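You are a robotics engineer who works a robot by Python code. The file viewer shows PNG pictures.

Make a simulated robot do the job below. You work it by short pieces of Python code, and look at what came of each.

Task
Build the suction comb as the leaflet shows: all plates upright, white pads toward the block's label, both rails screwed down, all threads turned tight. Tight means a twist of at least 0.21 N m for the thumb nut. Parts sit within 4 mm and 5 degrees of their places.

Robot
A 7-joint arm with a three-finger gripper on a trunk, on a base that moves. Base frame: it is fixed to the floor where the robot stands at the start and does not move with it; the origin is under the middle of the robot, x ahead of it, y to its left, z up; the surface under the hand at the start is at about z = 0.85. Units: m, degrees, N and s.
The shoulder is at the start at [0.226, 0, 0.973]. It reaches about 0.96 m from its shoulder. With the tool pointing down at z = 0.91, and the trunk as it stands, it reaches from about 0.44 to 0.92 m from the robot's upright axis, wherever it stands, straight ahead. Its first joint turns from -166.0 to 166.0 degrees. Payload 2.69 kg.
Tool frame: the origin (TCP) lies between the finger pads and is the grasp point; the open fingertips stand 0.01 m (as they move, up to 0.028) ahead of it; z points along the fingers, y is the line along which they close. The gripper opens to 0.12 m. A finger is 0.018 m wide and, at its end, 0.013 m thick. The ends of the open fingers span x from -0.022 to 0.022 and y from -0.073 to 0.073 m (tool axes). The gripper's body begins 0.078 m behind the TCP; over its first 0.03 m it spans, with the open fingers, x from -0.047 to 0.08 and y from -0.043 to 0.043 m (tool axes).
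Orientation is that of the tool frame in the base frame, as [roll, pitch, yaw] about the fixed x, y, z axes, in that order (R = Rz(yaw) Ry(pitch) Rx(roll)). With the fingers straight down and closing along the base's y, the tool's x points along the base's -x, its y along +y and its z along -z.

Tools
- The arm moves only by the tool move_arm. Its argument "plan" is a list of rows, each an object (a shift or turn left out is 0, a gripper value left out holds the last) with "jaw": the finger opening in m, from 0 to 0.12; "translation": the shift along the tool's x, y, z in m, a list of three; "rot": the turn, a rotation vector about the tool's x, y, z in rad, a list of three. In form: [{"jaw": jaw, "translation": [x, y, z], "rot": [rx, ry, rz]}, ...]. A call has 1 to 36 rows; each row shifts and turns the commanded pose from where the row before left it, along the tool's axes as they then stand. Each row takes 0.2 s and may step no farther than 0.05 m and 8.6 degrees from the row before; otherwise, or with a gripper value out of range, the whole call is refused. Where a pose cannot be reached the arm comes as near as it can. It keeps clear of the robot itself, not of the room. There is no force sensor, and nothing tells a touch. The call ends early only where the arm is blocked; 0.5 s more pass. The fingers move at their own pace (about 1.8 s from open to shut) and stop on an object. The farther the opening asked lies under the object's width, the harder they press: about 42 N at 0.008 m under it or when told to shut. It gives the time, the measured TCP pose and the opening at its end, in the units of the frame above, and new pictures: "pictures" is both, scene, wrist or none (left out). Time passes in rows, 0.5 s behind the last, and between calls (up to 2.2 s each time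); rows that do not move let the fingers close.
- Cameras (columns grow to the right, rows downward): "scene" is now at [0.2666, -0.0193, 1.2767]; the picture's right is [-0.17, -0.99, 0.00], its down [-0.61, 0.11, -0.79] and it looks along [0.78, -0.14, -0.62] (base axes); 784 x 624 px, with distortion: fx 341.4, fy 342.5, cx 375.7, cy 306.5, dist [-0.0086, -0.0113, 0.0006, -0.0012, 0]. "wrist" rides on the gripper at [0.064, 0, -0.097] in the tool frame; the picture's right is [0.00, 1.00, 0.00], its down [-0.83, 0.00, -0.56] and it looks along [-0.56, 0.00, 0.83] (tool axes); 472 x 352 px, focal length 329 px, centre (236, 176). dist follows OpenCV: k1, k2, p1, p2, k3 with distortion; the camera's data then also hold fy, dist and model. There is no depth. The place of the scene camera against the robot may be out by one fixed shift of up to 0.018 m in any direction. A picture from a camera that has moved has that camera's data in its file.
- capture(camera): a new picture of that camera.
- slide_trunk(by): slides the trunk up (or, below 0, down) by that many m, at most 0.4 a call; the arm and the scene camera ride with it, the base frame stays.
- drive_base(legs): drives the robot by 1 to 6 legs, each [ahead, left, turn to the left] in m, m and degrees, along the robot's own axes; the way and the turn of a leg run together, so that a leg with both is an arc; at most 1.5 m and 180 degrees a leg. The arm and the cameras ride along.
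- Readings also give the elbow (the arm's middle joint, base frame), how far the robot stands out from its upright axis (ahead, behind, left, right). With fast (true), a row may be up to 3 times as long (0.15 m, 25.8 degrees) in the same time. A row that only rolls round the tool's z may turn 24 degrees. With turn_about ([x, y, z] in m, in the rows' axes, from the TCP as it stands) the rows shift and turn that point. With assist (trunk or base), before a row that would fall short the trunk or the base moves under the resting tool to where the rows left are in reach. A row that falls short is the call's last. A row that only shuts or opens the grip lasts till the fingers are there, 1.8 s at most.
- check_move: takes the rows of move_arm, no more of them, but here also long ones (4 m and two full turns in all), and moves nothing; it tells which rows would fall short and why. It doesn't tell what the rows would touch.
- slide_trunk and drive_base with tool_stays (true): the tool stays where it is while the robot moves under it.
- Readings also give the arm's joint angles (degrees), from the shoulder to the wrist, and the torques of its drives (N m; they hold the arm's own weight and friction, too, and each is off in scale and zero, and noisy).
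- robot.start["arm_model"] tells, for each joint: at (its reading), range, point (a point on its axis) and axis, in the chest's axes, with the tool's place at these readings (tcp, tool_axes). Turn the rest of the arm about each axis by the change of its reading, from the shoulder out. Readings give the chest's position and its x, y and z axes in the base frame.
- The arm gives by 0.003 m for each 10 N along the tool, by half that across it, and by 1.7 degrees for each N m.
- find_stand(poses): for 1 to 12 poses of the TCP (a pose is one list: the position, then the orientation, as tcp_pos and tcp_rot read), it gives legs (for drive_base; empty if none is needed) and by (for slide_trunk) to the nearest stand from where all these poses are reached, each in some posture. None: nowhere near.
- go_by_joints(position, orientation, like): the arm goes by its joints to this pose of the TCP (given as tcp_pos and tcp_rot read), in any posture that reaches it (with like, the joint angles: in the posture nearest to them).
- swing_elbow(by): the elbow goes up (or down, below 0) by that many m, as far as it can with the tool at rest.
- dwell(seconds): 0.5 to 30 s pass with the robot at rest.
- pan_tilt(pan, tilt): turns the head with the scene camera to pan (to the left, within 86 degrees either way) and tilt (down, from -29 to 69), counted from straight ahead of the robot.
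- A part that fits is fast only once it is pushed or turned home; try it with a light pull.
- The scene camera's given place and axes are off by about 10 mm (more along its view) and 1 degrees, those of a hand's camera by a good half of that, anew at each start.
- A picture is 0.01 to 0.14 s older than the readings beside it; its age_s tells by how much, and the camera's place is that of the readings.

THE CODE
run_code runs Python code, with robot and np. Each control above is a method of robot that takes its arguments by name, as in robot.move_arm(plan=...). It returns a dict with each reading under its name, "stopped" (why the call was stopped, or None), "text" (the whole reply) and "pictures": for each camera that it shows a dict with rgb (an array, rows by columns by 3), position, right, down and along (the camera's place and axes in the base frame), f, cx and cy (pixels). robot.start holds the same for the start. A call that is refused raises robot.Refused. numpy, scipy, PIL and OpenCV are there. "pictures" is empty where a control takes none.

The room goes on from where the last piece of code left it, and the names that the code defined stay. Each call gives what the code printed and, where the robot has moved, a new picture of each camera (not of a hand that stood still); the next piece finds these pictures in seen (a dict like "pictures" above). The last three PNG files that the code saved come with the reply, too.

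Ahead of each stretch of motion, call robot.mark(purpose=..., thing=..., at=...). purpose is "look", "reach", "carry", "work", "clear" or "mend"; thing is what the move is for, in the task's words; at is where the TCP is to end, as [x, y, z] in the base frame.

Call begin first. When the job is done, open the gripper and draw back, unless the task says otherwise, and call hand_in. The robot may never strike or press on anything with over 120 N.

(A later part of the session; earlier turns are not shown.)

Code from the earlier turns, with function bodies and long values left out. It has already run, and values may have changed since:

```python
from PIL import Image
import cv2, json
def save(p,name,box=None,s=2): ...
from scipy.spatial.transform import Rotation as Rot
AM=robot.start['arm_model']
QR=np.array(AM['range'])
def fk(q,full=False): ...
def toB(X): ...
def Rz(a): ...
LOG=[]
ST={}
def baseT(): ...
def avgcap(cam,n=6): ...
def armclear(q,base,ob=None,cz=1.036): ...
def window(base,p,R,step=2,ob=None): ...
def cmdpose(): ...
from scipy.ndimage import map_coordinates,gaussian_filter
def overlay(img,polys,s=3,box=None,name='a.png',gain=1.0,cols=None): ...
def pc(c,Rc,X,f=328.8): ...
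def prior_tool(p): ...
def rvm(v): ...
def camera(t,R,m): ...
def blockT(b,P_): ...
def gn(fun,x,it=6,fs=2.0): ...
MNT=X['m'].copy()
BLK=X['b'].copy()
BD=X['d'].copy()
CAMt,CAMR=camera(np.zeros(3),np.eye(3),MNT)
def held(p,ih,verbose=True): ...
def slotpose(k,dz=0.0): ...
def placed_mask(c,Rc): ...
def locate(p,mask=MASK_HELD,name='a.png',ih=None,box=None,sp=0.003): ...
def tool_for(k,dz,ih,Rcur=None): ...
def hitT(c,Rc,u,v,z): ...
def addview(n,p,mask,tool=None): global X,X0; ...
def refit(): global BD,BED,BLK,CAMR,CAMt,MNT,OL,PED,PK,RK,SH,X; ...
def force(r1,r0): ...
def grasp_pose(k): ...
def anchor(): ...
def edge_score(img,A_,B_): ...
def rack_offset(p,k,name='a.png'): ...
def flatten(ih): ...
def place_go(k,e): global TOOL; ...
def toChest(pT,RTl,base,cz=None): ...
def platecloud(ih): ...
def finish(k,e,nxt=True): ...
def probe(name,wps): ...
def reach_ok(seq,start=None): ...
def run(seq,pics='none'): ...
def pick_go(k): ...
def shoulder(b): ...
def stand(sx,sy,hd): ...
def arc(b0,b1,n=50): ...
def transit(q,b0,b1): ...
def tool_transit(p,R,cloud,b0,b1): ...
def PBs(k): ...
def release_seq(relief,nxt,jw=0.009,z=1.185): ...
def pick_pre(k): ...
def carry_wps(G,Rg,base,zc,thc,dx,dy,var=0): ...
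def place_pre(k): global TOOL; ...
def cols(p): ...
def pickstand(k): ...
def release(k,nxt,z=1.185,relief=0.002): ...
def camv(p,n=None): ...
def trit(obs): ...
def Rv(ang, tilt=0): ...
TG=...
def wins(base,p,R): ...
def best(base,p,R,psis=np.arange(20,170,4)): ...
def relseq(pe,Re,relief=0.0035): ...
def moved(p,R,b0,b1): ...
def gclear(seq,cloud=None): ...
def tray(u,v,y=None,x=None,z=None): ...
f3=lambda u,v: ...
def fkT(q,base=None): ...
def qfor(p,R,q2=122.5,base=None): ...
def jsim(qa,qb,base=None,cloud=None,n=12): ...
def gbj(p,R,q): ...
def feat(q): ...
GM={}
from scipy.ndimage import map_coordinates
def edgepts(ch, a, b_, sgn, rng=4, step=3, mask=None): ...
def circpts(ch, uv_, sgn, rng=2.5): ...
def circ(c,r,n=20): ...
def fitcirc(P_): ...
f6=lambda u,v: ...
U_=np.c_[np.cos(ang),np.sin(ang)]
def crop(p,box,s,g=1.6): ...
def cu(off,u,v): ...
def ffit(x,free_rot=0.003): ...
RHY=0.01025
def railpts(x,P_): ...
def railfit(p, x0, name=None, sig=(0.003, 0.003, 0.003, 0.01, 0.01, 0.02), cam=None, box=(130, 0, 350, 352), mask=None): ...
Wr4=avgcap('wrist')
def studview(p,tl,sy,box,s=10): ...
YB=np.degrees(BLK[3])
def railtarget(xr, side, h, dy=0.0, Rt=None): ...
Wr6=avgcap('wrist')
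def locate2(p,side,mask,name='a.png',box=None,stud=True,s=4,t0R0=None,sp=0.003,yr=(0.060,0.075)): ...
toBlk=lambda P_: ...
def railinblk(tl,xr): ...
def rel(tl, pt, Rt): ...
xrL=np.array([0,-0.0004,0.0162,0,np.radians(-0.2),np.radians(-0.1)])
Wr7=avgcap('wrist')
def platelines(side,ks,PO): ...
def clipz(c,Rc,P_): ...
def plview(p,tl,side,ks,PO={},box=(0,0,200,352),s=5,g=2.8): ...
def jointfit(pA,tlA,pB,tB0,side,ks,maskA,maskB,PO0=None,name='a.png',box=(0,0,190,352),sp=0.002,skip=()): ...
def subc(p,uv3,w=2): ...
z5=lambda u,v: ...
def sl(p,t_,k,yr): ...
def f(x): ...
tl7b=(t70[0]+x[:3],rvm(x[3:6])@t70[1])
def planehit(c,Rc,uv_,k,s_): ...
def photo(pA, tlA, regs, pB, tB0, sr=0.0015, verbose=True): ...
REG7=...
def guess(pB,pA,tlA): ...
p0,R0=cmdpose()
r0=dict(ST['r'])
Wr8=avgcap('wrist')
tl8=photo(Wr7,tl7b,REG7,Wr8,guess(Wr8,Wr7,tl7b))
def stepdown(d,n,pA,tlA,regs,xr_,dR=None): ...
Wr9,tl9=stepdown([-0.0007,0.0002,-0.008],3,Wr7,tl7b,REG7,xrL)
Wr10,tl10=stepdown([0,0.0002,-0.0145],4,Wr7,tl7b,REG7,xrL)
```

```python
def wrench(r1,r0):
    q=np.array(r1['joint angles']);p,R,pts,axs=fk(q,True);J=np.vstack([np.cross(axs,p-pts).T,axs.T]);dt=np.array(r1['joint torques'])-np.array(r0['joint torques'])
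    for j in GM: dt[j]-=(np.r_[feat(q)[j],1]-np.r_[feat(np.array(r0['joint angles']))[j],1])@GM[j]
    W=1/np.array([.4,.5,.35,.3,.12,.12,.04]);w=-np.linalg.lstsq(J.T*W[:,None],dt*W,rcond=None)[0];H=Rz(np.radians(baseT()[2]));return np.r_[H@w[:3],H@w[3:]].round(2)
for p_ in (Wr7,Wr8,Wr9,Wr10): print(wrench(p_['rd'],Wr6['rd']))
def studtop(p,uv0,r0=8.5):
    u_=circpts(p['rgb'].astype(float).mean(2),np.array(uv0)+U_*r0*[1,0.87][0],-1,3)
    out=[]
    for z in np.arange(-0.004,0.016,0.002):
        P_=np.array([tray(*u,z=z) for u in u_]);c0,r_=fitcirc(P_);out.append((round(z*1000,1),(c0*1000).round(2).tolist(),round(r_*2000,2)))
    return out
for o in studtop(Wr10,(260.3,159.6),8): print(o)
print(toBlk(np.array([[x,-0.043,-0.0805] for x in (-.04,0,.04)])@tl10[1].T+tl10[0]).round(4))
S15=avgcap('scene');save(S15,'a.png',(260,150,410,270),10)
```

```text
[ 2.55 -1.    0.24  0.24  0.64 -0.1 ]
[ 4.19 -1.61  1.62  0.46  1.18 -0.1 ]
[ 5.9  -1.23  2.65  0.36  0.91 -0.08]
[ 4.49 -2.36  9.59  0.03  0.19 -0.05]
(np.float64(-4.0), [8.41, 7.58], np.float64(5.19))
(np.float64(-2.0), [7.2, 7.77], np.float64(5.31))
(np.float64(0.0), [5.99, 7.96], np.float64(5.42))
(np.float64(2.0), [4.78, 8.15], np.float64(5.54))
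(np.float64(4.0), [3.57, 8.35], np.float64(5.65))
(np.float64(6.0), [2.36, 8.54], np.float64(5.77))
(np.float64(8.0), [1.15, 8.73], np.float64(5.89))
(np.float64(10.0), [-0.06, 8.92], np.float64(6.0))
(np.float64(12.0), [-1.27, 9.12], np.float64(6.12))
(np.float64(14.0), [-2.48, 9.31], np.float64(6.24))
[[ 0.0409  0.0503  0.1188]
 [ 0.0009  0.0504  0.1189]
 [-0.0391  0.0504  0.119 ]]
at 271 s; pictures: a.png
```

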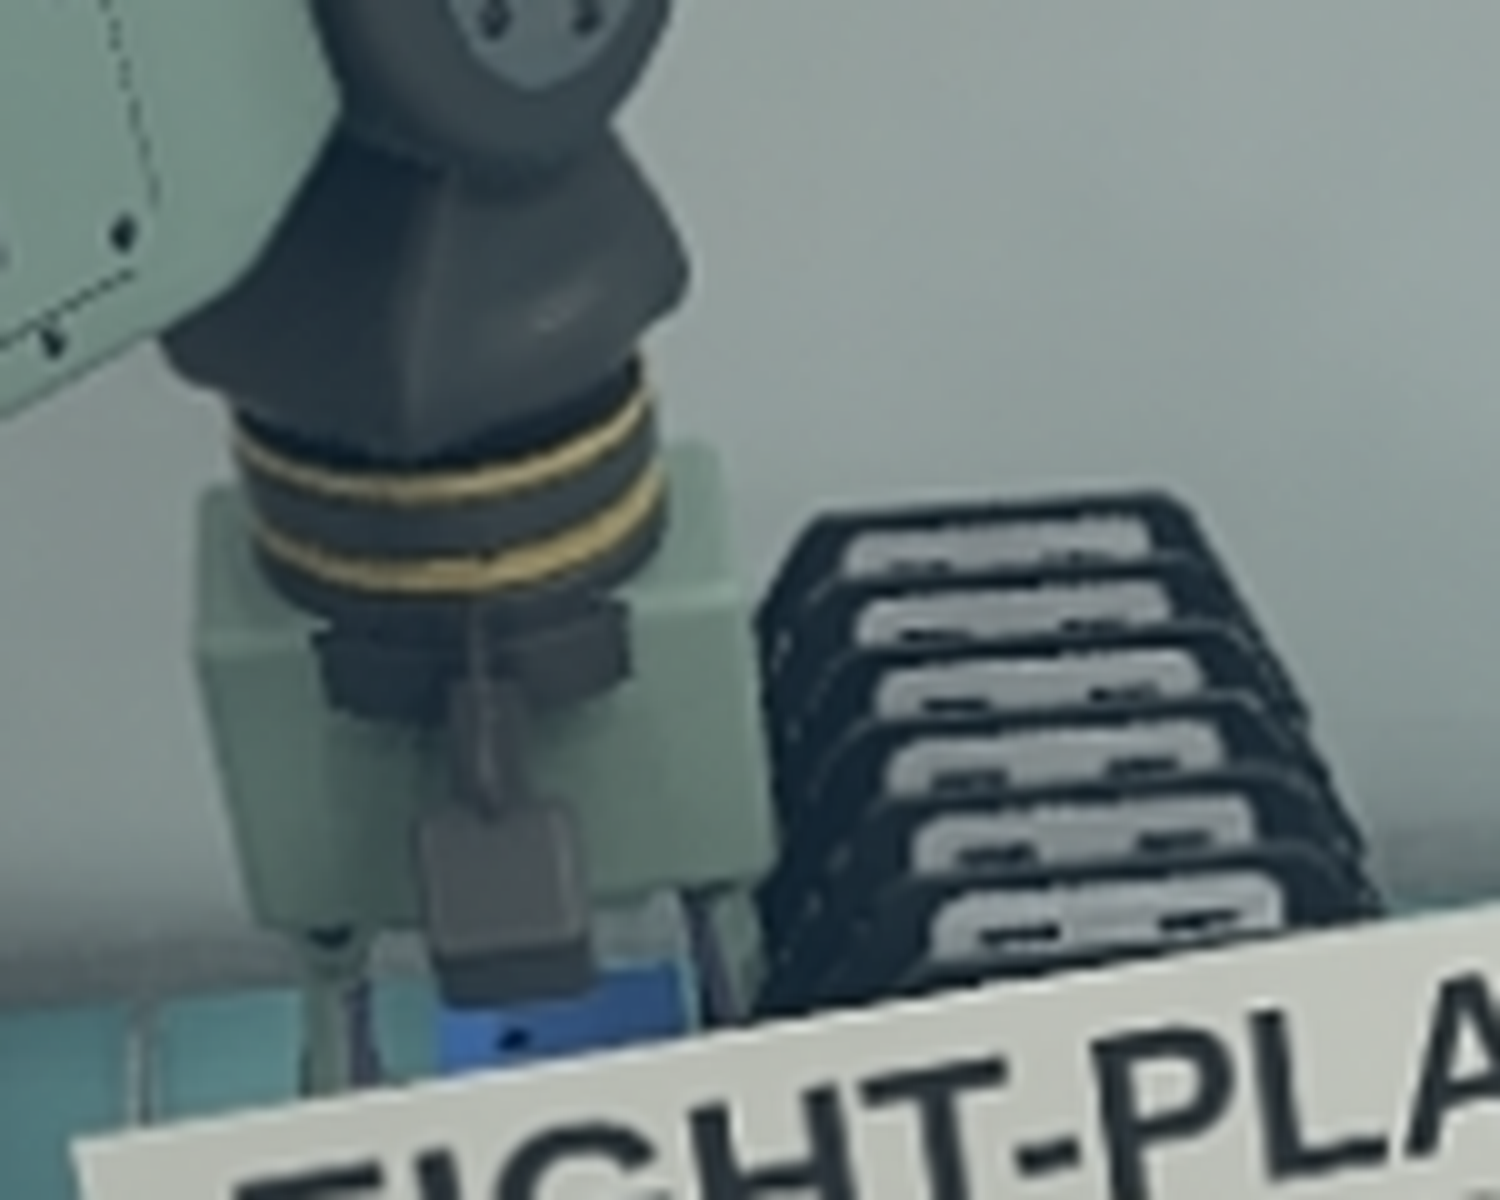

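```python
def zoomhole(p,ts=(0.012,0.0132,0.014),extra=[]):
    pl_=[pc(CAMt,CAMR,railpts(xrL,circ([0,RHY,t_],0.0047,40)[list(range(40))+[0]])) for t_ in (0,)+tuple(ts)]+extra
    return overlay(p['rgb'],pl_,20,(240,125,285,175),None,2.0,[(255,60,60),(0,255,0),(255,255,0),(255,0,255),(0,255,255),(0,255,255),(0,255,255)])
Image.fromarray(np.hstack([zoomhole(Wr4),zoomhole(Wr10,(),[pc(CAMt,CAMR,circ([0,0.0089,z],r_,40)) for z,r_ in ((0.010,0.003),(0.011,0.004),(0.0162,0.004))])])).save('a.png')
ims=[overlay(p_['rgb'],[],8,(175,265,295,325),None,1.6) for p_ in (Wr9,Wr10)];Image.fromarray(np.hstack(ims)).save('b.png')
for p_ in (Wr6,Wr7,Wr8,Wr9,Wr10):
    c_=circpts(p_['rgb'][...,2].astype(float),pc(CAMt,CAMR,railpts(xrL,circ([-.08,RHY,0],.00345))),1,2);print(c_.mean(0).round(2),prior_tool(p_)[0].round(4),np.degrees(Rot.from_matrix(prior_tool(p_)[1]@Rv(90+YB).T).as_rotvec()).round(2))
```

```text
[253.84 286.5 ] [0.4719 0.8932 0.9536] [-1.3   0.03  0.11]
[253.84 286.5 ] [0.4743 0.8294 0.9442] [-1.77  0.23  0.01]
[253.83 286.5 ] [0.4729 0.8287 0.9411] [-1.78  0.17  0.02]
[253.84 286.5 ] [0.4713 0.8292 0.9339] [-1.76 -0.04 -0.05]
[253.85 286.52] [0.4723 0.8293 0.9209] [-1.83  0.04 -0.07]
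at 271 s; pictures: a.png, b.png
```

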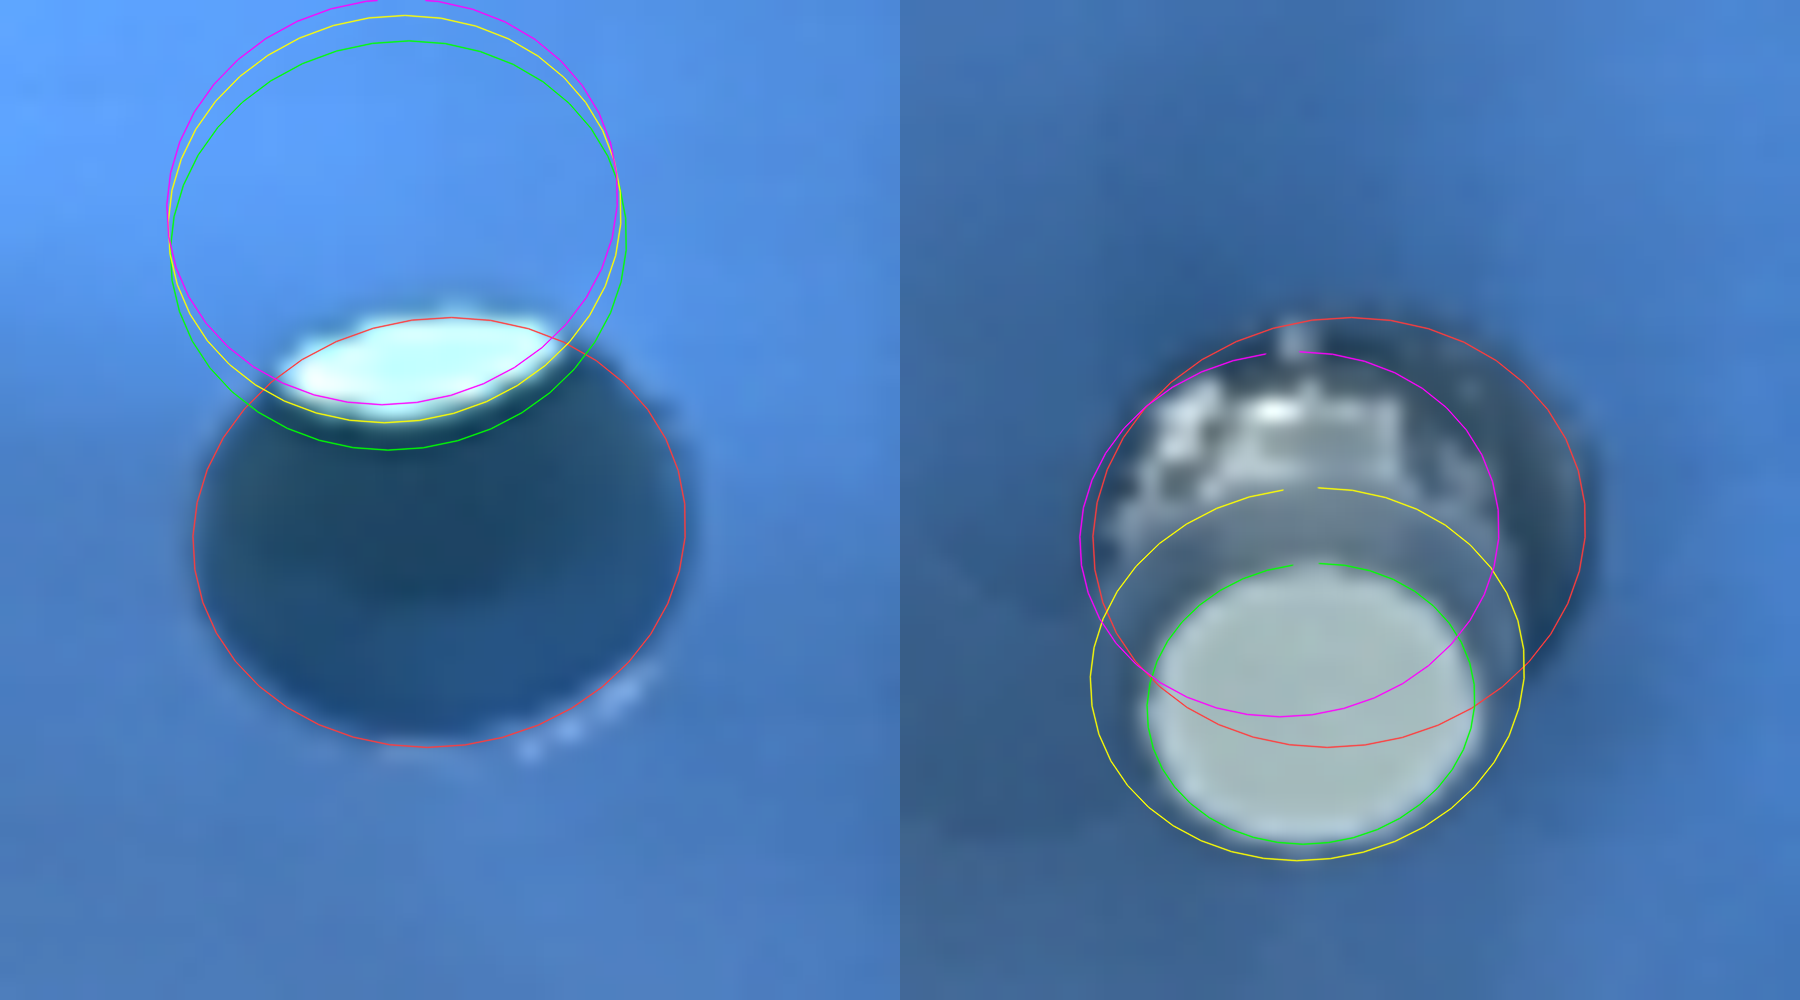

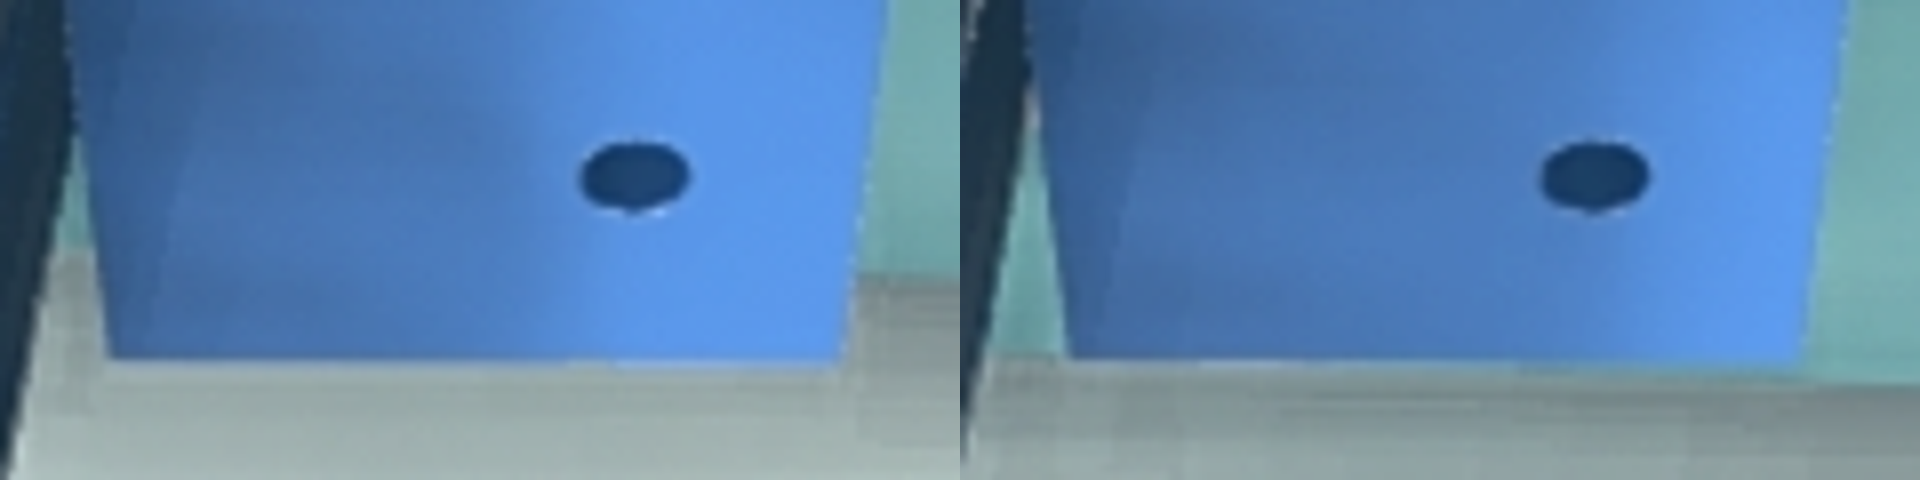

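```python
REG10=[([(2,80),(60,50),(128,47),(75,118),(2,120)],3,-.0021),([(2,180),(60,140),(100,116),(138,118),(92,218),(2,218)],4,-.0021)]
Wr11,tl11=stepdown([0,-0.0003,-0.0035],1,Wr10,tl10,REG10,xrL);print(wrench(Wr11['rd'],Wr6['rd']));print(studtop(Wr11,(260.8,164),8)[4:7]);save(Wr11,'a.png',(100,60,340,340),5)
```

```text
t 271.0 stop None | p [0.4724 0.8298 0.9169] z [ 0.003 -0.035 -0.999] y [ 0.007  0.999 -0.035] w 0.0504 
 q [-14.7, 104.2, 88.5, 85.0, 74.8, 91.2, 134.7] tq [-2.04, 18.9, -9.73, -1.43, -0.39, 1.47, -0.1] elb [0.196 1.07  1.128] base [-0.2965  0.7821 25.1301] chest z 1.0364
 err mm [1.9 0.8 5.5] deg [-0.2  -0.49  0.2 ] rows 1 []
dF [ 2.1 -1.8 -6.9]
photo d mm [ 0.61 -0.14  0.29] deg [0.18 0.15 0.03] sd [0.05 0.06 0.09] chi 124.9 2
holes (block mm) [[-79.1, 99.8, 2.3], [0.9, 99.9, 2.5], [80.9, 100.1, 2.7]] 
thumb tip/knuckle/base [[0.0, 52.2, 8.3], [0.1, 51.7, 59.3], [0.1, 58.2, 113.2]]
rail in tool mm [ 0.03 -0.42 16.31] deg [-0.67 -0.18 -0.12] res 0.17 sd [0.15 0.05 0.17 0.27 0.09 0.05] [65, 78, 26] [17, 20]
[ 9.28 -4.92  3.47  0.49  1.11 -0.16]
[(np.float64(4.0), [1.45, 8.2], np.float64(6.83)), (np.float64(6.0), [0.2, 8.39], np.float64(6.97)), (np.float64(8.0), [-1.05, 8.58], np.float64(7.11))]
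at 271 s; pictures: scene, wrist, a.png
```

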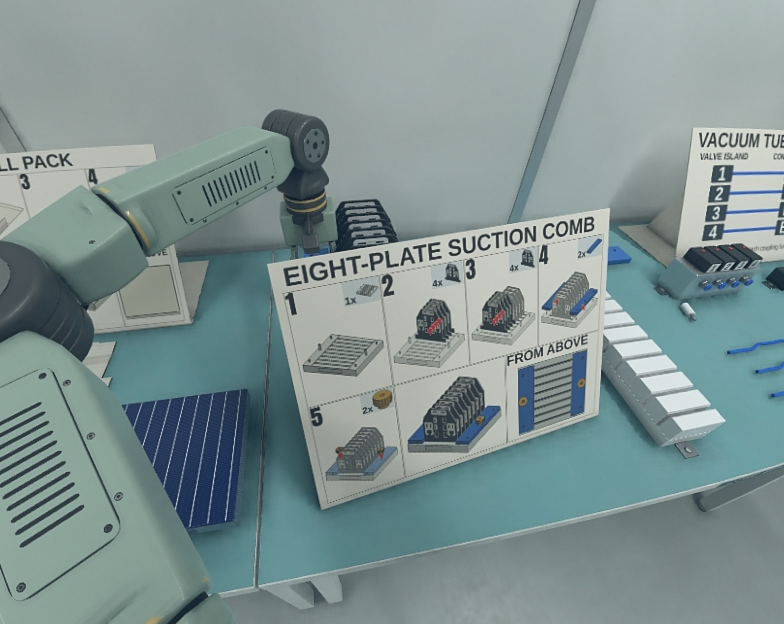

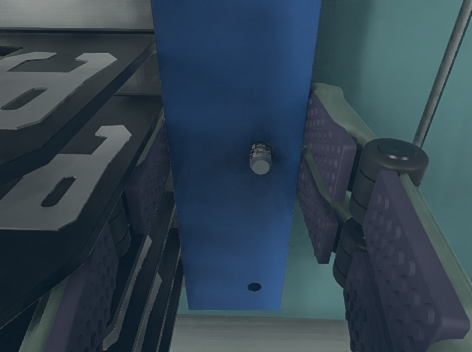

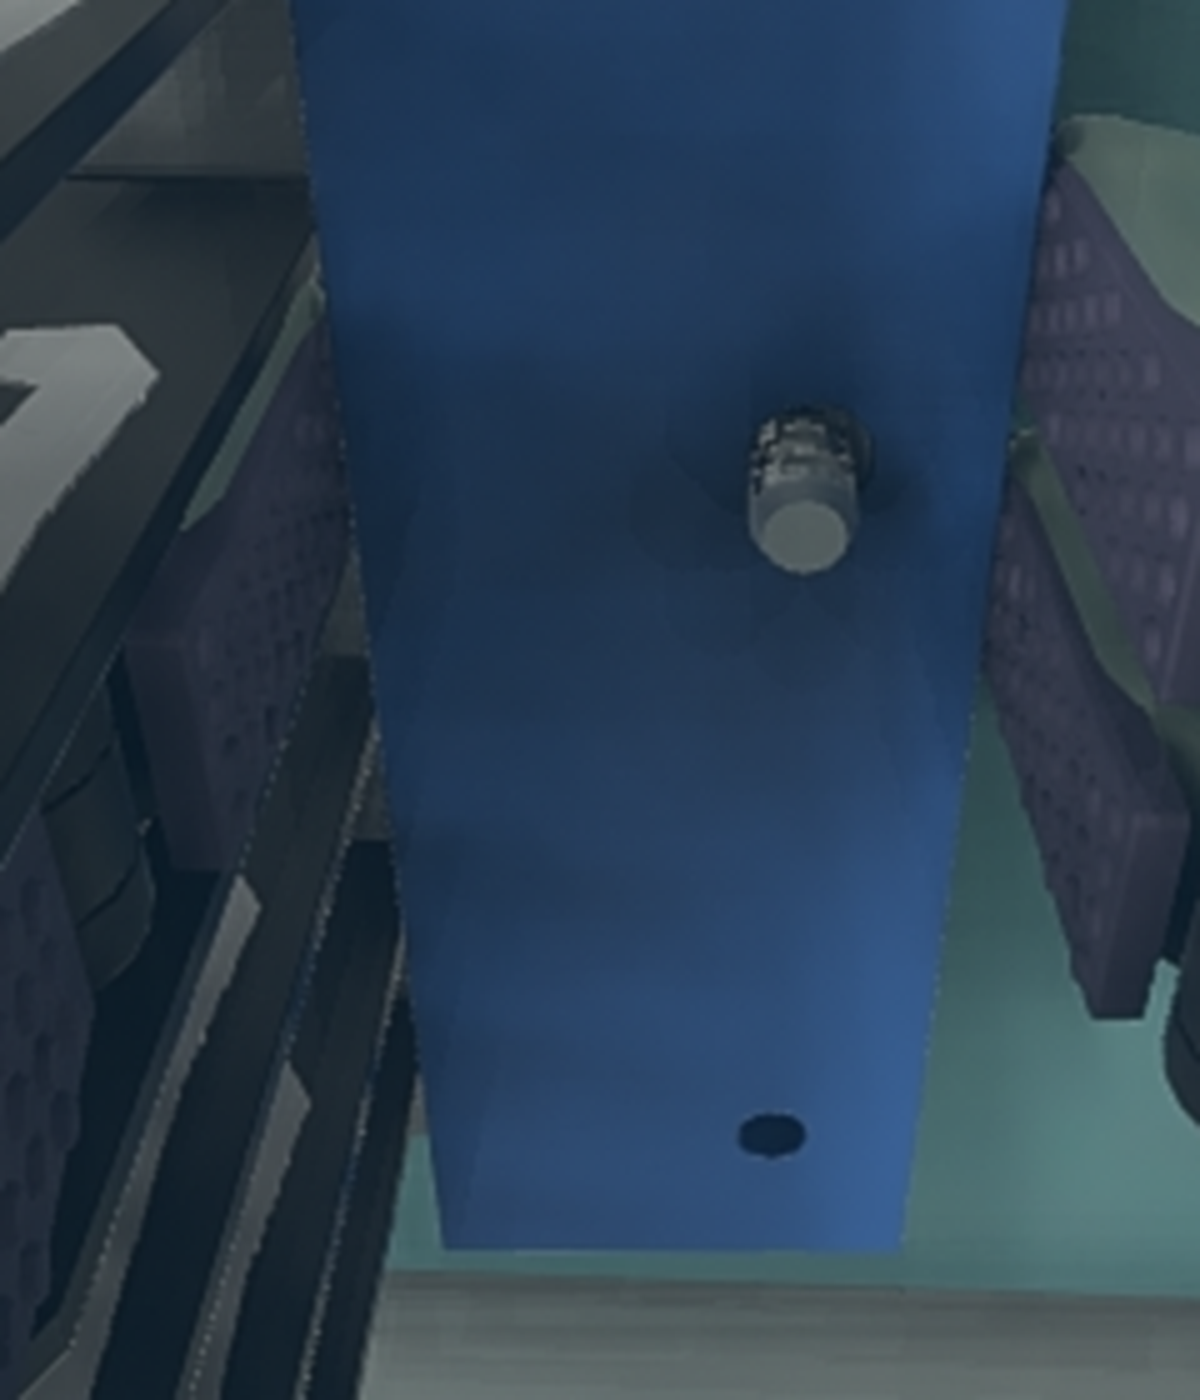

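```python
Wr12,tl12=stepdown([0.0012,-0.0006,-0.003],1,Wr10,tl10,REG10,xrL);print(wrench(Wr12['rd'],Wr6['rd']));save(Wr12,'a.png',(100,60,340,340),5)
```

```text
t 271.5 stop None | p [0.4716 0.8289 0.9126] z [-0.   -0.03 -1.  ] y [ 0.005  1.    -0.03 ] w 0.0504 
 q [-14.5, 103.9, 88.7, 85.0, 74.9, 91.1, 134.7] tq [-0.61, 19.94, -9.8, -1.4, -0.31, 0.83, -0.17] elb [0.196 1.069 1.128] base [-0.2965  0.7821 25.1301] chest z 1.0364
 err mm [-0.1  0.5  4.2] deg [ 0.1  -0.29  0.3 ] rows 1 []
dF [-1.7  2.  -0.7]
photo d mm [ 0.61 -0.14  1.07] deg [-0.02  0.15  0.02] sd [0.04 0.01 0.06] chi 131.0 2
holes (block mm) [[-79.2, 99.7, -0.3], [0.8, 99.9, -0.4], [80.8, 100.2, -0.4]] 
thumb tip/knuckle/base [[0.0, 52.2, 5.4], [0.2, 51.7, 56.4], [0.5, 58.2, 110.3]]
rail in tool mm [-0.52 -0.41 16.35] deg [-0.46  0.03 -0.13] res 0.16 sd [0.14 0.05 0.17 0.26 0.09 0.05] [67, 78, 26] [19, 20]
[ 6.76 -2.07  3.41  0.15  1.02 -0.23]
at 271 s; pictures: scene, wrist, a.png
```

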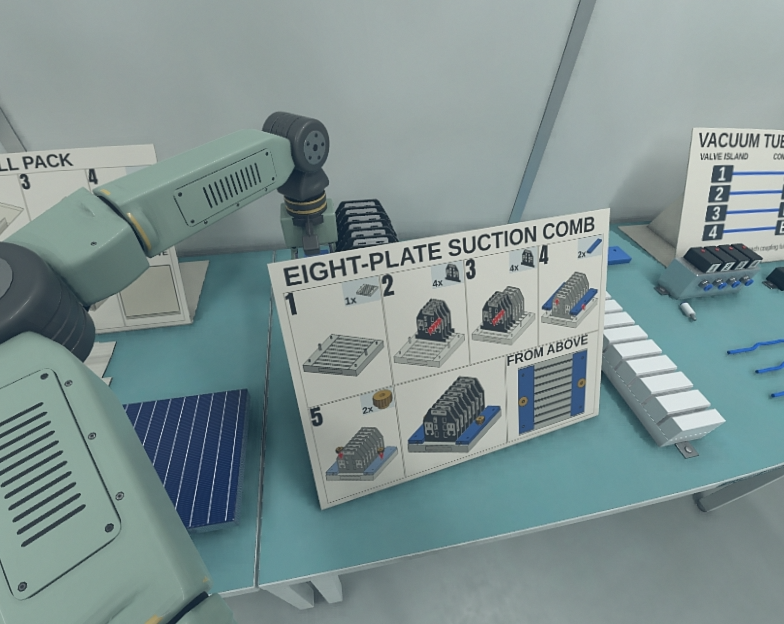

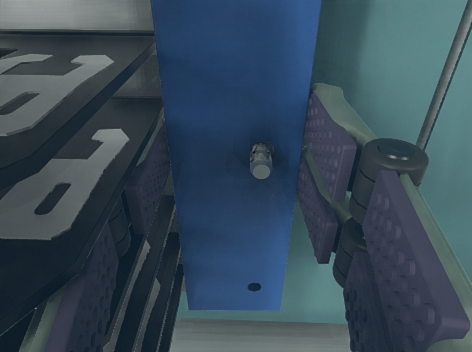

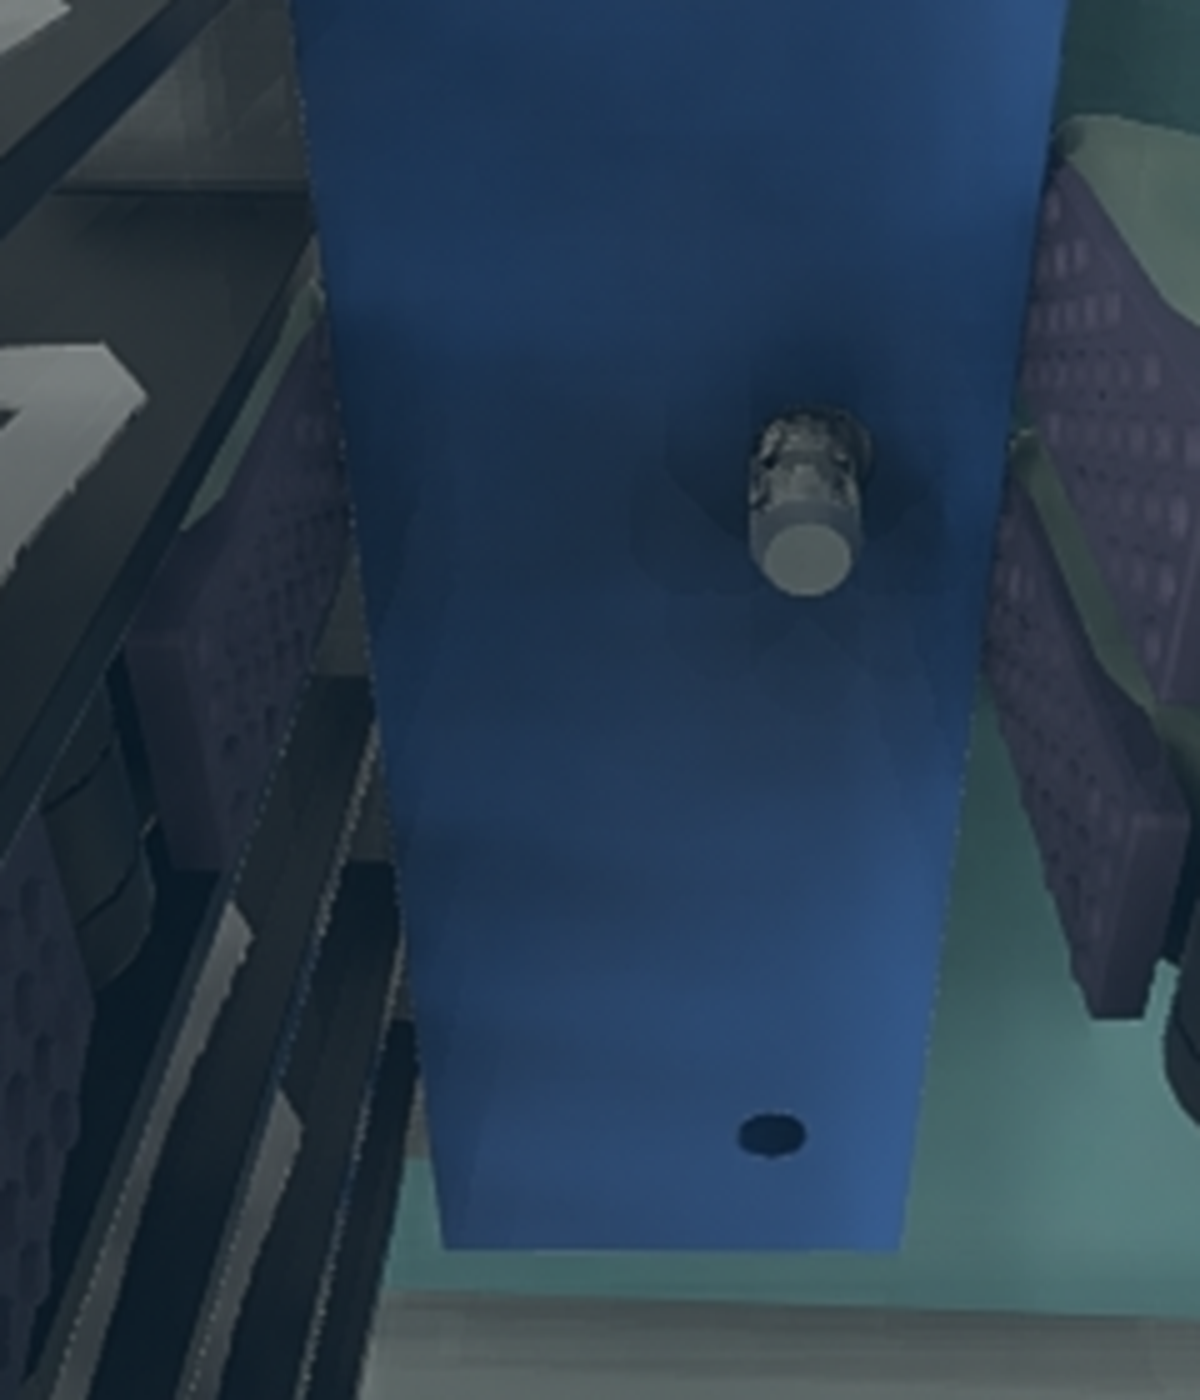

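```python
p0,R0=cmdpose();robot.mark(purpose="clear", thing="rail", at=[float(x) for x in toB(np.array([0.47,0.87,1.145]))])
run([(p0+[0.0008,-0.0003,-0.0005],R0,None),(p0+[0.0008,-0.0003,-0.0005],R0,0.057)]);Wr13=avgcap('wrist');print(wrench(Wr13['rd'],Wr6['rd']))
tl13=photo(Wr10,tl10,REG10,Wr13,guess(Wr13,Wr10,tl10));x13=railfit(Wr13,xrL+[0,0,0.001,-0.02,0,0],'a.png',sig=(0.003,0.003,0.003,0.03,0.01,0.02));railinblk(tl13,x13)
```

```text
t 272.1 stop None | p [0.4735 0.8318 0.9114] z [-0.005 -0.03  -1.   ] y [ 0.006  1.    -0.03 ] w 0.0571 
 q [-14.1, 103.8, 89.0, 84.1, 74.8, 91.5, 135.1] tq [0.52, 18.93, -10.08, -2.27, -0.18, 0.21, 0.03] elb [0.196 1.07  1.123] base [-0.2965  0.7821 25.1301] chest z 1.0365
 err mm [1.  3.6 3.5] deg [0.1  0.01 0.2 ] rows 2 []
[-0.12  0.05  4.06  0.05 -0.08  0.  ]
photo d mm [ 0.02 -0.71  0.67] deg [0.04 0.12 0.11] sd [0.03 0.02 0.05] chi 121.9 2
rail in tool mm [ 0.74 -1.7  15.97] deg [-2.32 -0.52 -0.11] res 0.15 sd [0.14 0.04 0.17 0.28 0.08 0.05] [68, 79, 26] [16, 20]
holes (block mm) [[-78.9, 100.0, -1.0], [1.1, 100.3, -1.1], [81.1, 100.6, -1.2]] 
thumb tip/knuckle/base [[1.1, 53.4, 3.8], [1.6, 52.7, 54.9], [2.1, 59.0, 108.7]]
at 272 s; pictures: scene, wrist, a.png
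```

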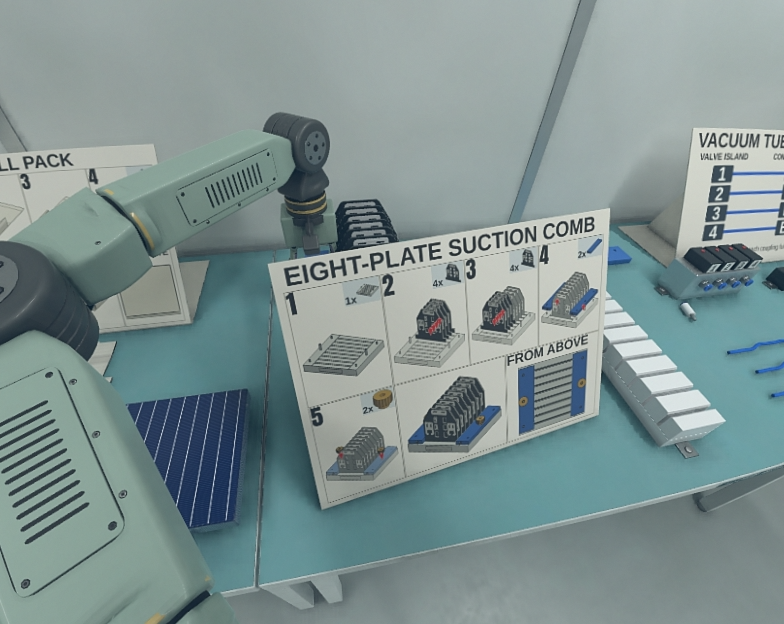

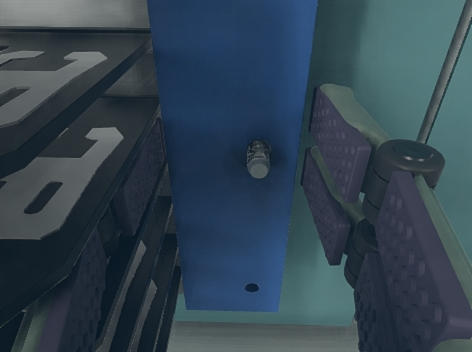

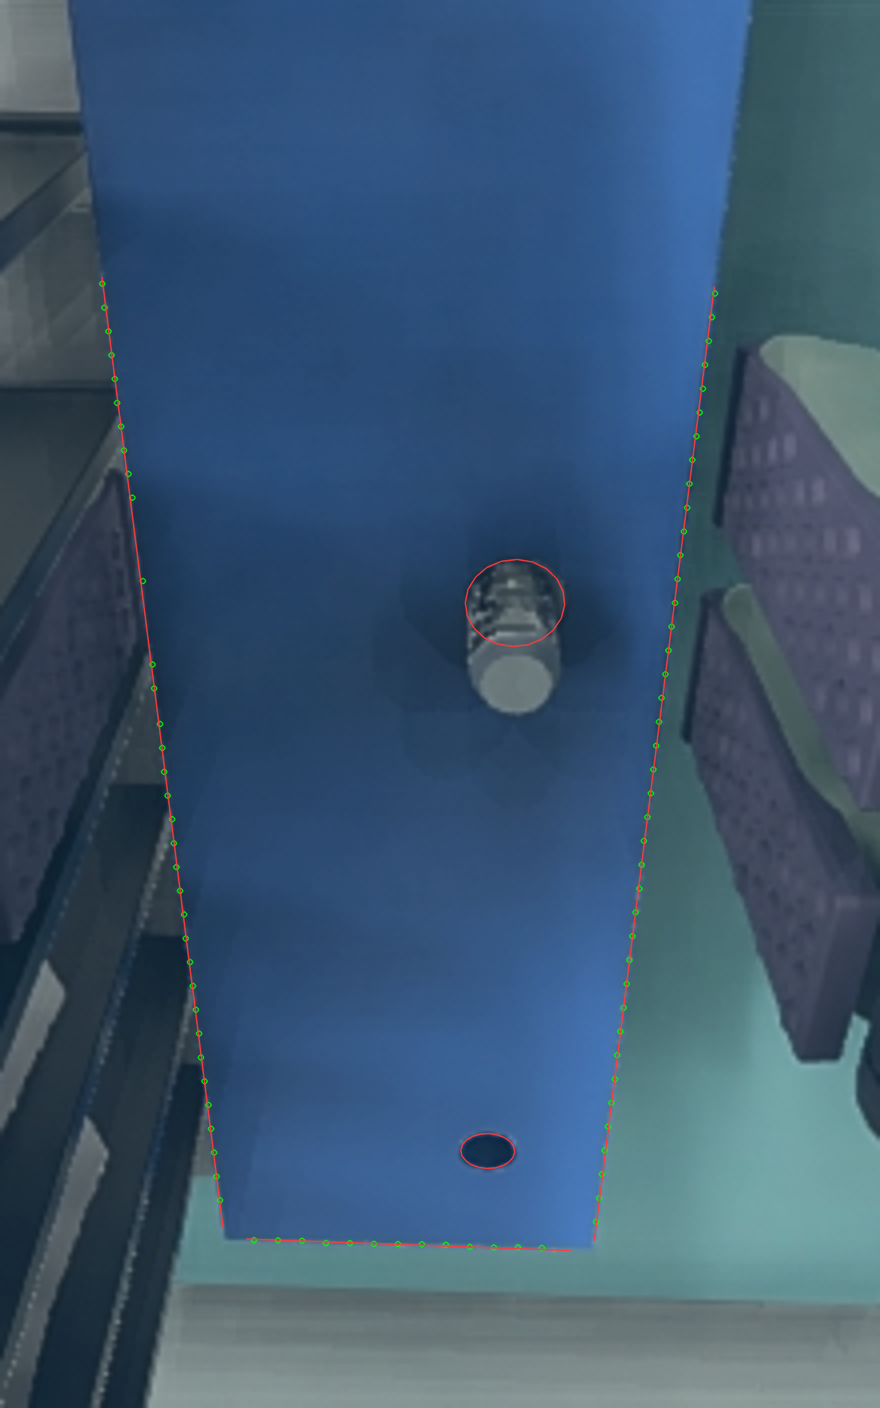

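```python
def table(k,stands,q2s=(122,118,114,108,100,90)):
    for st in stands:
        b=stand(*st);W_=[q for ps,q in window(b,np.array(TG[k][0]),TG[k][1],2) if q[5]>0];o=[]
        for q2 in q2s:
            if not W_: break
            q=min(W_,key=lambda q:abs(q[1]-q2))
            if abs(q[1]-q2)<2: o.append('%d:%d'%(q2,armclear(q,b)[0].min()*1000))
        print(k,st,'base',np.round(b[:2],2),'q1,q4,q7',None if not W_ else W_[len(W_)//2][[0,3,6]].round(0),' '.join(o))
table('r2',[(-0.10,y,10) for y in (0.05,0.1,0.15,0.2)])
table('R',[(-0.06,0.7,20),(-0.02,0.7,20),(-0.06,0.8,20),(-0.03,0.8,35),(-0.07,0.9,25),(-0.07,1.0,0),(-0.04,1.0,0),(-0.04,1.05,-30),(-0.02,1.1,-30),(0.0,1.1,-30),(0.02,1.1,-30),(0.02,1.15,-30)])
table('nA',[(-0.06,0.6,20),(-0.04,0.5,20),(-0.02,0.45,10),(-0.06,0.3,10),(-0.04,0.15,10)])
table('nB',[(-0.06,0.3,10),(-0.08,0.2,10),(-0.06,0.12,10)])
```

```text
r2 (-0.1, 0.05, 10) base [-0.32  0.01] q1,q4,q7 [ -40.   69. -109.] 122:91 118:91 114:91 108:91 100:91 90:91
r2 (-0.1, 0.1, 10) base [-0.32  0.06] q1,q4,q7 [ -37.   73. -115.] 122:91 118:91 114:91 108:91 100:88 90:76
r2 (-0.1, 0.15, 10) base [-0.32  0.11] q1,q4,q7 [ -34.   75. -121.] 122:91 118:91 114:91 108:80 100:56 90:42
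r2 (-0.1, 0.2, 10) base [-0.32  0.16] q1,q4,q7 [ -29.   76. -126.] 122:91 118:90 114:76 108:53 100:26 90:11
R (-0.06, 0.7, 20) base [-0.27  0.62] q1,q4,q7 [-22.  93. -52.] 122:28 118:19 114:0 108:-20 100:-48 90:-51
R (-0.02, 0.7, 20) base [-0.23  0.62] q1,q4,q7 [-27. 102. -56.] 122:28 118:14 114:-3 108:-21 100:-28 90:-48
R (-0.06, 0.8, 20) base [-0.27  0.72] q1,q4,q7 [-10.  89. -60.] 122:28 118:14 114:2 108:-9 100:-14 90:-30
R (-0.03, 0.8, 35) base [-0.21  0.67] q1,q4,q7 [  3.  96. -64.] 122:32 118:17 114:8 108:-4 100:-15 90:-32
R (-0.07, 0.9, 25) base [-0.27  0.81] q1,q4,q7 [ 11.  77. -63.] 122:29 118:20 114:14 108:4 100:4 90:-4
R (-0.07, 1.0, 0) base [-0.29  1.  ] q1,q4,q7 [  2.  61. -63.] 122:28 118:18 114:9 108:4 100:11 90:15
R (-0.04, 1.0, 0) base [-0.26  1.  ] q1,q4,q7 [ -1.  70. -69.] 122:41 118:35 114:33 108:32 100:36 90:33
R (-0.04, 1.05, -30) base [-0.23  1.16] q1,q4,q7 [-22.  60. -67.] 122:36 118:29 114:26 108:26 100:34 90:38
R (-0.02, 1.1, -30) base [-0.21  1.21] q1,q4,q7 [-14.  53. -68.] 122:31 118:28 114:28 108:30 100:38 90:49
R (0.0, 1.1, -30) base [-0.19  1.21] q1,q4,q7 [-16.  59. -72.] 122:48 118:48 114:50 108:53 100:61 90:67
R (0.02, 1.1, -30) base [-0.17  1.21] q1,q4,q7 [-17.  64. -76.] 122:63 118:65 114:67 108:71 100:78 90:81
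R (0.02, 1.15, -30) base [-0.17  1.26] q1,q4,q7 [ -7.  49. -72.] 122:37 118:40 114:44 108:50 100:58 90:67
nA (-0.06, 0.6, 20) base [-0.27  0.52] q1,q4,q7 [  -8.   72. -135.] 122:21 118:0 114:-24 108:-52 100:-52 90:-49
nA (-0.04, 0.5, 20) base [-0.25  0.42] q1,q4,q7 [ -21.   80. -129.] 122:25 118:8 114:-9 108:-33 100:-54 90:-48
nA (-0.02, 0.45, 10) base [-0.24  0.41] q1,q4,q7 [ -39.   85. -127.] 122:25 118:12 114:-3 108:-31 100:-49 90:-51
nA (-0.06, 0.3, 10) base [-0.28  0.26] q1,q4,q7 [ -41.   64. -103.] 122:12 118:0 114:-13 108:-33 100:-48 90:-47
nA (-0.04, 0.15, 10) base [-0.26  0.11] q1,q4,q7 [-43.  45. -81.] 118:16 114:4 108:-18 100:-28 90:-23
nB (-0.06, 0.3, 10) base [-0.28  0.26] q1,q4,q7 [ -33.   67. -114.] 122:21 118:3 114:-10 108:-34 100:-46 90:-52
nB (-0.08, 0.2, 10) base [-0.3   0.16] q1,q4,q7 [-32.  50. -98.] 118:50 114:33 108:10 100:0 90:-3
nB (-0.06, 0.12, 10) base [-0.28  0.08] q1,q4,q7 [-37.  46. -89.] 118:85 114:71 108:53 100:43 90:45
at 272 s; pictures: none, as the robot has not moved
```

```python
def nullv(q):
    p,R,pts,axs=fk(q,True);J=np.vstack([np.cross(axs,p-pts).T,axs.T]);n=np.linalg.svd(J)[2][-1];return n*np.sign(n[1])
Qs=[];seen_=set()
for l in LOG:
    if 'joint angles' in l:
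        k=tuple(np.round(np.array(l['joint angles'])/3))
        if k not in seen_: seen_.add(k);Qs.append((l['time'],np.array(l['joint angles'])))
qs0=np.array(AM['at'])
for t_,q in Qs[::3]+Qs[-12:]:
    n=nullv(q);print(t_,q.round(0),n.round(2),'n.(q-q0) %.1f'%(n@(q-qs0)),'n.(q-mid) %.1f'%(n@(q-QR.mean(1))))
```

```text
3.0 [-39. 111.  52. 114.  53. 112.  91.] [-0.41  0.51  0.27 -0.   -0.26 -0.51  0.41] n.(q-q0) -0.0 n.(q-mid) 38.2
29.8 [-60. 118.  94.  98.  95. 104.  59.] [ 0.04  0.52  0.48 -0.   -0.47 -0.52 -0.04] n.(q-q0) 9.5 n.(q-mid) -11.9
44.3 [-35.  92.  69.  45.  52.  94.  72.] [-0.1   0.26  0.66  0.   -0.65 -0.22  0.17] n.(q-q0) 7.5 n.(q-mid) 23.3
57.2 [-65. 119.  87. 103.  92. 108.  58.] [-0.04  0.55  0.43 -0.   -0.45 -0.55 -0.03] n.(q-q0) 5.6 n.(q-mid) -13.9
71.6 [-40.  90.  67.  60.  53.  90.  64.] [-0.14  0.33  0.61 -0.   -0.61 -0.28  0.21] n.(q-q0) 2.9 n.(q-mid) 22.4
85.0 [-64. 122.  86. 106.  88. 109.  54.] [-0.04  0.57  0.41 -0.   -0.43 -0.57  0.02] n.(q-q0) 7.7 n.(q-mid) -7.9
99.2 [-46.  90.  68.  69.  51.  87.  61.] [-0.15  0.37  0.58 -0.   -0.59 -0.31  0.25] n.(q-q0) 3.3 n.(q-mid) 26.0
109.8 [-54. 118.  66.  70.  54. 112.  55.] [-0.21  0.41  0.54 -0.   -0.53 -0.36  0.29] n.(q-q0) 2.8 n.(q-mid) 30.3
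117.6 [-53. 112.  59.  64.  45. 110.  54.] [-0.23  0.35  0.57  0.   -0.56 -0.3   0.31] n.(q-q0) 0.7 n.(q-mid) 34.4
130.9 [-53. 118.  64.  71.  54. 112.  55.] [-0.22  0.41  0.53 -0.   -0.53 -0.37  0.29] n.(q-q0) 1.1 n.(q-mid) 28.0
143.3 [-83. 112.  79. 120.  96. 110.  59.] [-0.13  0.6   0.31 -0.   -0.38 -0.61 -0.07] n.(q-q0) 2.2 n.(q-mid) -22.9
155.9 [-53.  88.  68.  80.  50.  85.  58.] [-0.17  0.42  0.53  0.   -0.56 -0.34  0.29] n.(q-q0) 2.9 n.(q-mid) 30.3
170.5 [-60. 120.  75. 126.  86. 109.  51.] [-0.19  0.63  0.23 -0.   -0.31 -0.65  0.04] n.(q-q0) 4.9 n.(q-mid) -9.7
184.4 [-28.  88.  68.  83.  50.  84.  57.] [-0.17  0.42  0.53  0.   -0.55 -0.35  0.3 ] n.(q-q0) -2.2 n.(q-mid) 25.8
197.1 [-71. 116.  70. 132.  88. 109.  56.] [-0.25  0.62  0.19 -0.   -0.29 -0.66  0.02] n.(q-q0) 6.0 n.(q-mid) -11.5
211.4 [-32.  90.  69.  88.  46.  82.  56.] [-0.17  0.45  0.5   0.   -0.54 -0.35  0.34] n.(q-q0) 0.1 n.(q-mid) 32.6
216.5 [-28. 121.  68.  64.  53. 114.  60.] [-0.18  0.39  0.57 -0.   -0.55 -0.33  0.28] n.(q-q0) 2.1 n.(q-mid) 29.4
231.3 [-24. 115.  65.  54.  46. 111.  60.] [-0.16  0.32  0.62  0.   -0.6  -0.25  0.26] n.(q-q0) 3.4 n.(q-mid) 32.5
245.1 [-12. 118.  75.  61.  71. 115. 149.] [-0.11  0.37  0.6  -0.   -0.59 -0.36  0.14] n.(q-q0) 10.2 n.(q-mid) 16.9
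255.6 [ 35. 112. 101.  91.  68.  80. 164.] [ 0.1   0.48  0.51 -0.   -0.51 -0.45  0.19] n.(q-q0) 53.5 n.(q-mid) 55.0
261.6 [ -8. 121.  82.  55.  68. 114. 152.] [-0.06  0.34  0.63 -0.   -0.6  -0.32  0.14] n.(q-q0) 19.1 n.(q-mid) 27.4
271.0 [-15. 104.  88.  85.  75.  91. 135.] [-0.01  0.48  0.52 -0.   -0.52 -0.46  0.13] n.(q-q0) 19.3 n.(q-mid) 18.1
239.5 [-37.  88.  69.  96.  47.  80.  52.] [-0.18  0.47  0.46  0.   -0.52 -0.37  0.35] n.(q-q0) -1.7 n.(q-mid) 30.9
241.1 [-37.  86.  71.  97.  50.  78.  54.] [-0.16  0.48  0.46 -0.   -0.52 -0.38  0.34] n.(q-q0) -1.1 n.(q-mid) 28.5
245.1 [-12. 118.  75.  61.  71. 115. 149.] [-0.11  0.37  0.6  -0.   -0.59 -0.36  0.14] n.(q-q0) 10.2 n.(q-mid) 16.9
252.5 [ 34. 106.  86.  88.  74.  94. 162.] [-0.04  0.5   0.5  -0.   -0.5  -0.48  0.14] n.(q-q0) 19.7 n.(q-mid) 20.5
253.7 [ 36. 123. 104.  88.  56.  80. 169.] [ 0.13  0.45  0.55 -0.   -0.52 -0.38  0.26] n.(q-q0) 75.1 n.(q-mid) 88.6
255.6 [ 35. 112. 101.  91.  68.  80. 164.] [ 0.1   0.48  0.51 -0.   -0.51 -0.45  0.19] n.(q-q0) 53.5 n.(q-mid) 55.0
256.6 [ 35. 112. 101.  91.  68.  80. 164.] [ 0.1   0.48  0.51 -0.   -0.51 -0.45  0.19] n.(q-q0) 53.5 n.(q-mid) 55.0
258.4 [ 34. 117.  82.  78.  65. 102. 147.] [-0.07  0.46  0.54 -0.   -0.53 -0.42  0.2 ] n.(q-q0) 22.7 n.(q-mid) 34.4
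261.6 [ -8. 121.  82.  55.  68. 114. 152.] [-0.06  0.34  0.63 -0.   -0.6  -0.32  0.14] n.(q-q0) 19.1 n.(q-mid) 27.4
266.3 [-20. 106.  85.  83.  74.  96. 142.] [-0.04  0.47  0.53 -0.   -0.52 -0.45  0.13] n.(q-q0) 17.7 n.(q-mid) 18.8
267.9 [-14. 105.  86.  83.  74.  94. 135.] [-0.03  0.47  0.53 -0.   -0.53 -0.45  0.13] n.(q-q0) 17.6 n.(q-mid) 18.2
271.0 [-15. 104.  88.  85.  75.  91. 135.] [-0.01  0.48  0.52 -0.   -0.52 -0.46  0.13] n.(q-q0) 19.3 n.(q-mid) 18.1
at 272 s; pictures: none, as the robot has not moved
```

```python
D_=[(t_,q) for t_,q in Qs if not(253<t_<258.5) and q[5]<113.5]
N_=np.array([nullv(q) for _,q in D_]);Q_=np.array([q for _,q in D_]);print(len(D_))
A=N_[:,[0,1,2,4,5,6]];y=(N_*Q_).sum(1);co=np.linalg.solve(A.T@A+1e-3*np.eye(6),A.T@(y-A@qs0[[0,1,2,4,5,6]]));res=y-A@(qs0[[0,1,2,4,5,6]]+co);print((qs0[[0,1,2,4,5,6]]+co).round(0),res.std().round(2),np.abs(res).max().round(1))
# free weights: n.(w*q-b)=0 with w3=1
idx=[0,1,2,4,5,6];A2=np.c_[(N_*(Q_-qs0))[:,[0,1,4,5,6]],N_[:,idx]];y2=-(N_*(Q_-qs0))[:,2];co2=np.linalg.solve(A2.T@A2+1e-3*np.eye(11),A2.T@y2);print(co2.round(2),(A2@co2-y2).std())
print(np.round(res,1))
```

```text
55
[ 10. -17.  56.  44. -26. 122.] 3.04 8.0
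[  0.09  -0.14   0.45  -0.15  -0.13 -36.05   4.8    4.48  21.     5.67 -24.02] 0.48763598344243625
[-2.  -4.2 -2.9  4.2  1.9  1.6  1.3  1.5 -3.6 -3.5 -0.  -2.2 -2.5 -2.5 -2.5 -1.9  2.1 -0.5 -1.1 -0.3 -0.4 -3.3 -2.5 -0.2 -2.9 -3.3 -2.5 -2.5 -1.5  3.8  3.8
  0.9  0.1 -0.9 -0.5  1.5 -1.5 -4.1 -3.1 -5.1  2.2  3.3  1.6  0.7  0.3 -0.4  4.3  5.8  1.5 -1.2 -2.1  8.   6.1  5.7  6.4]
at 272 s; pictures: none, as the robot has not moved
```

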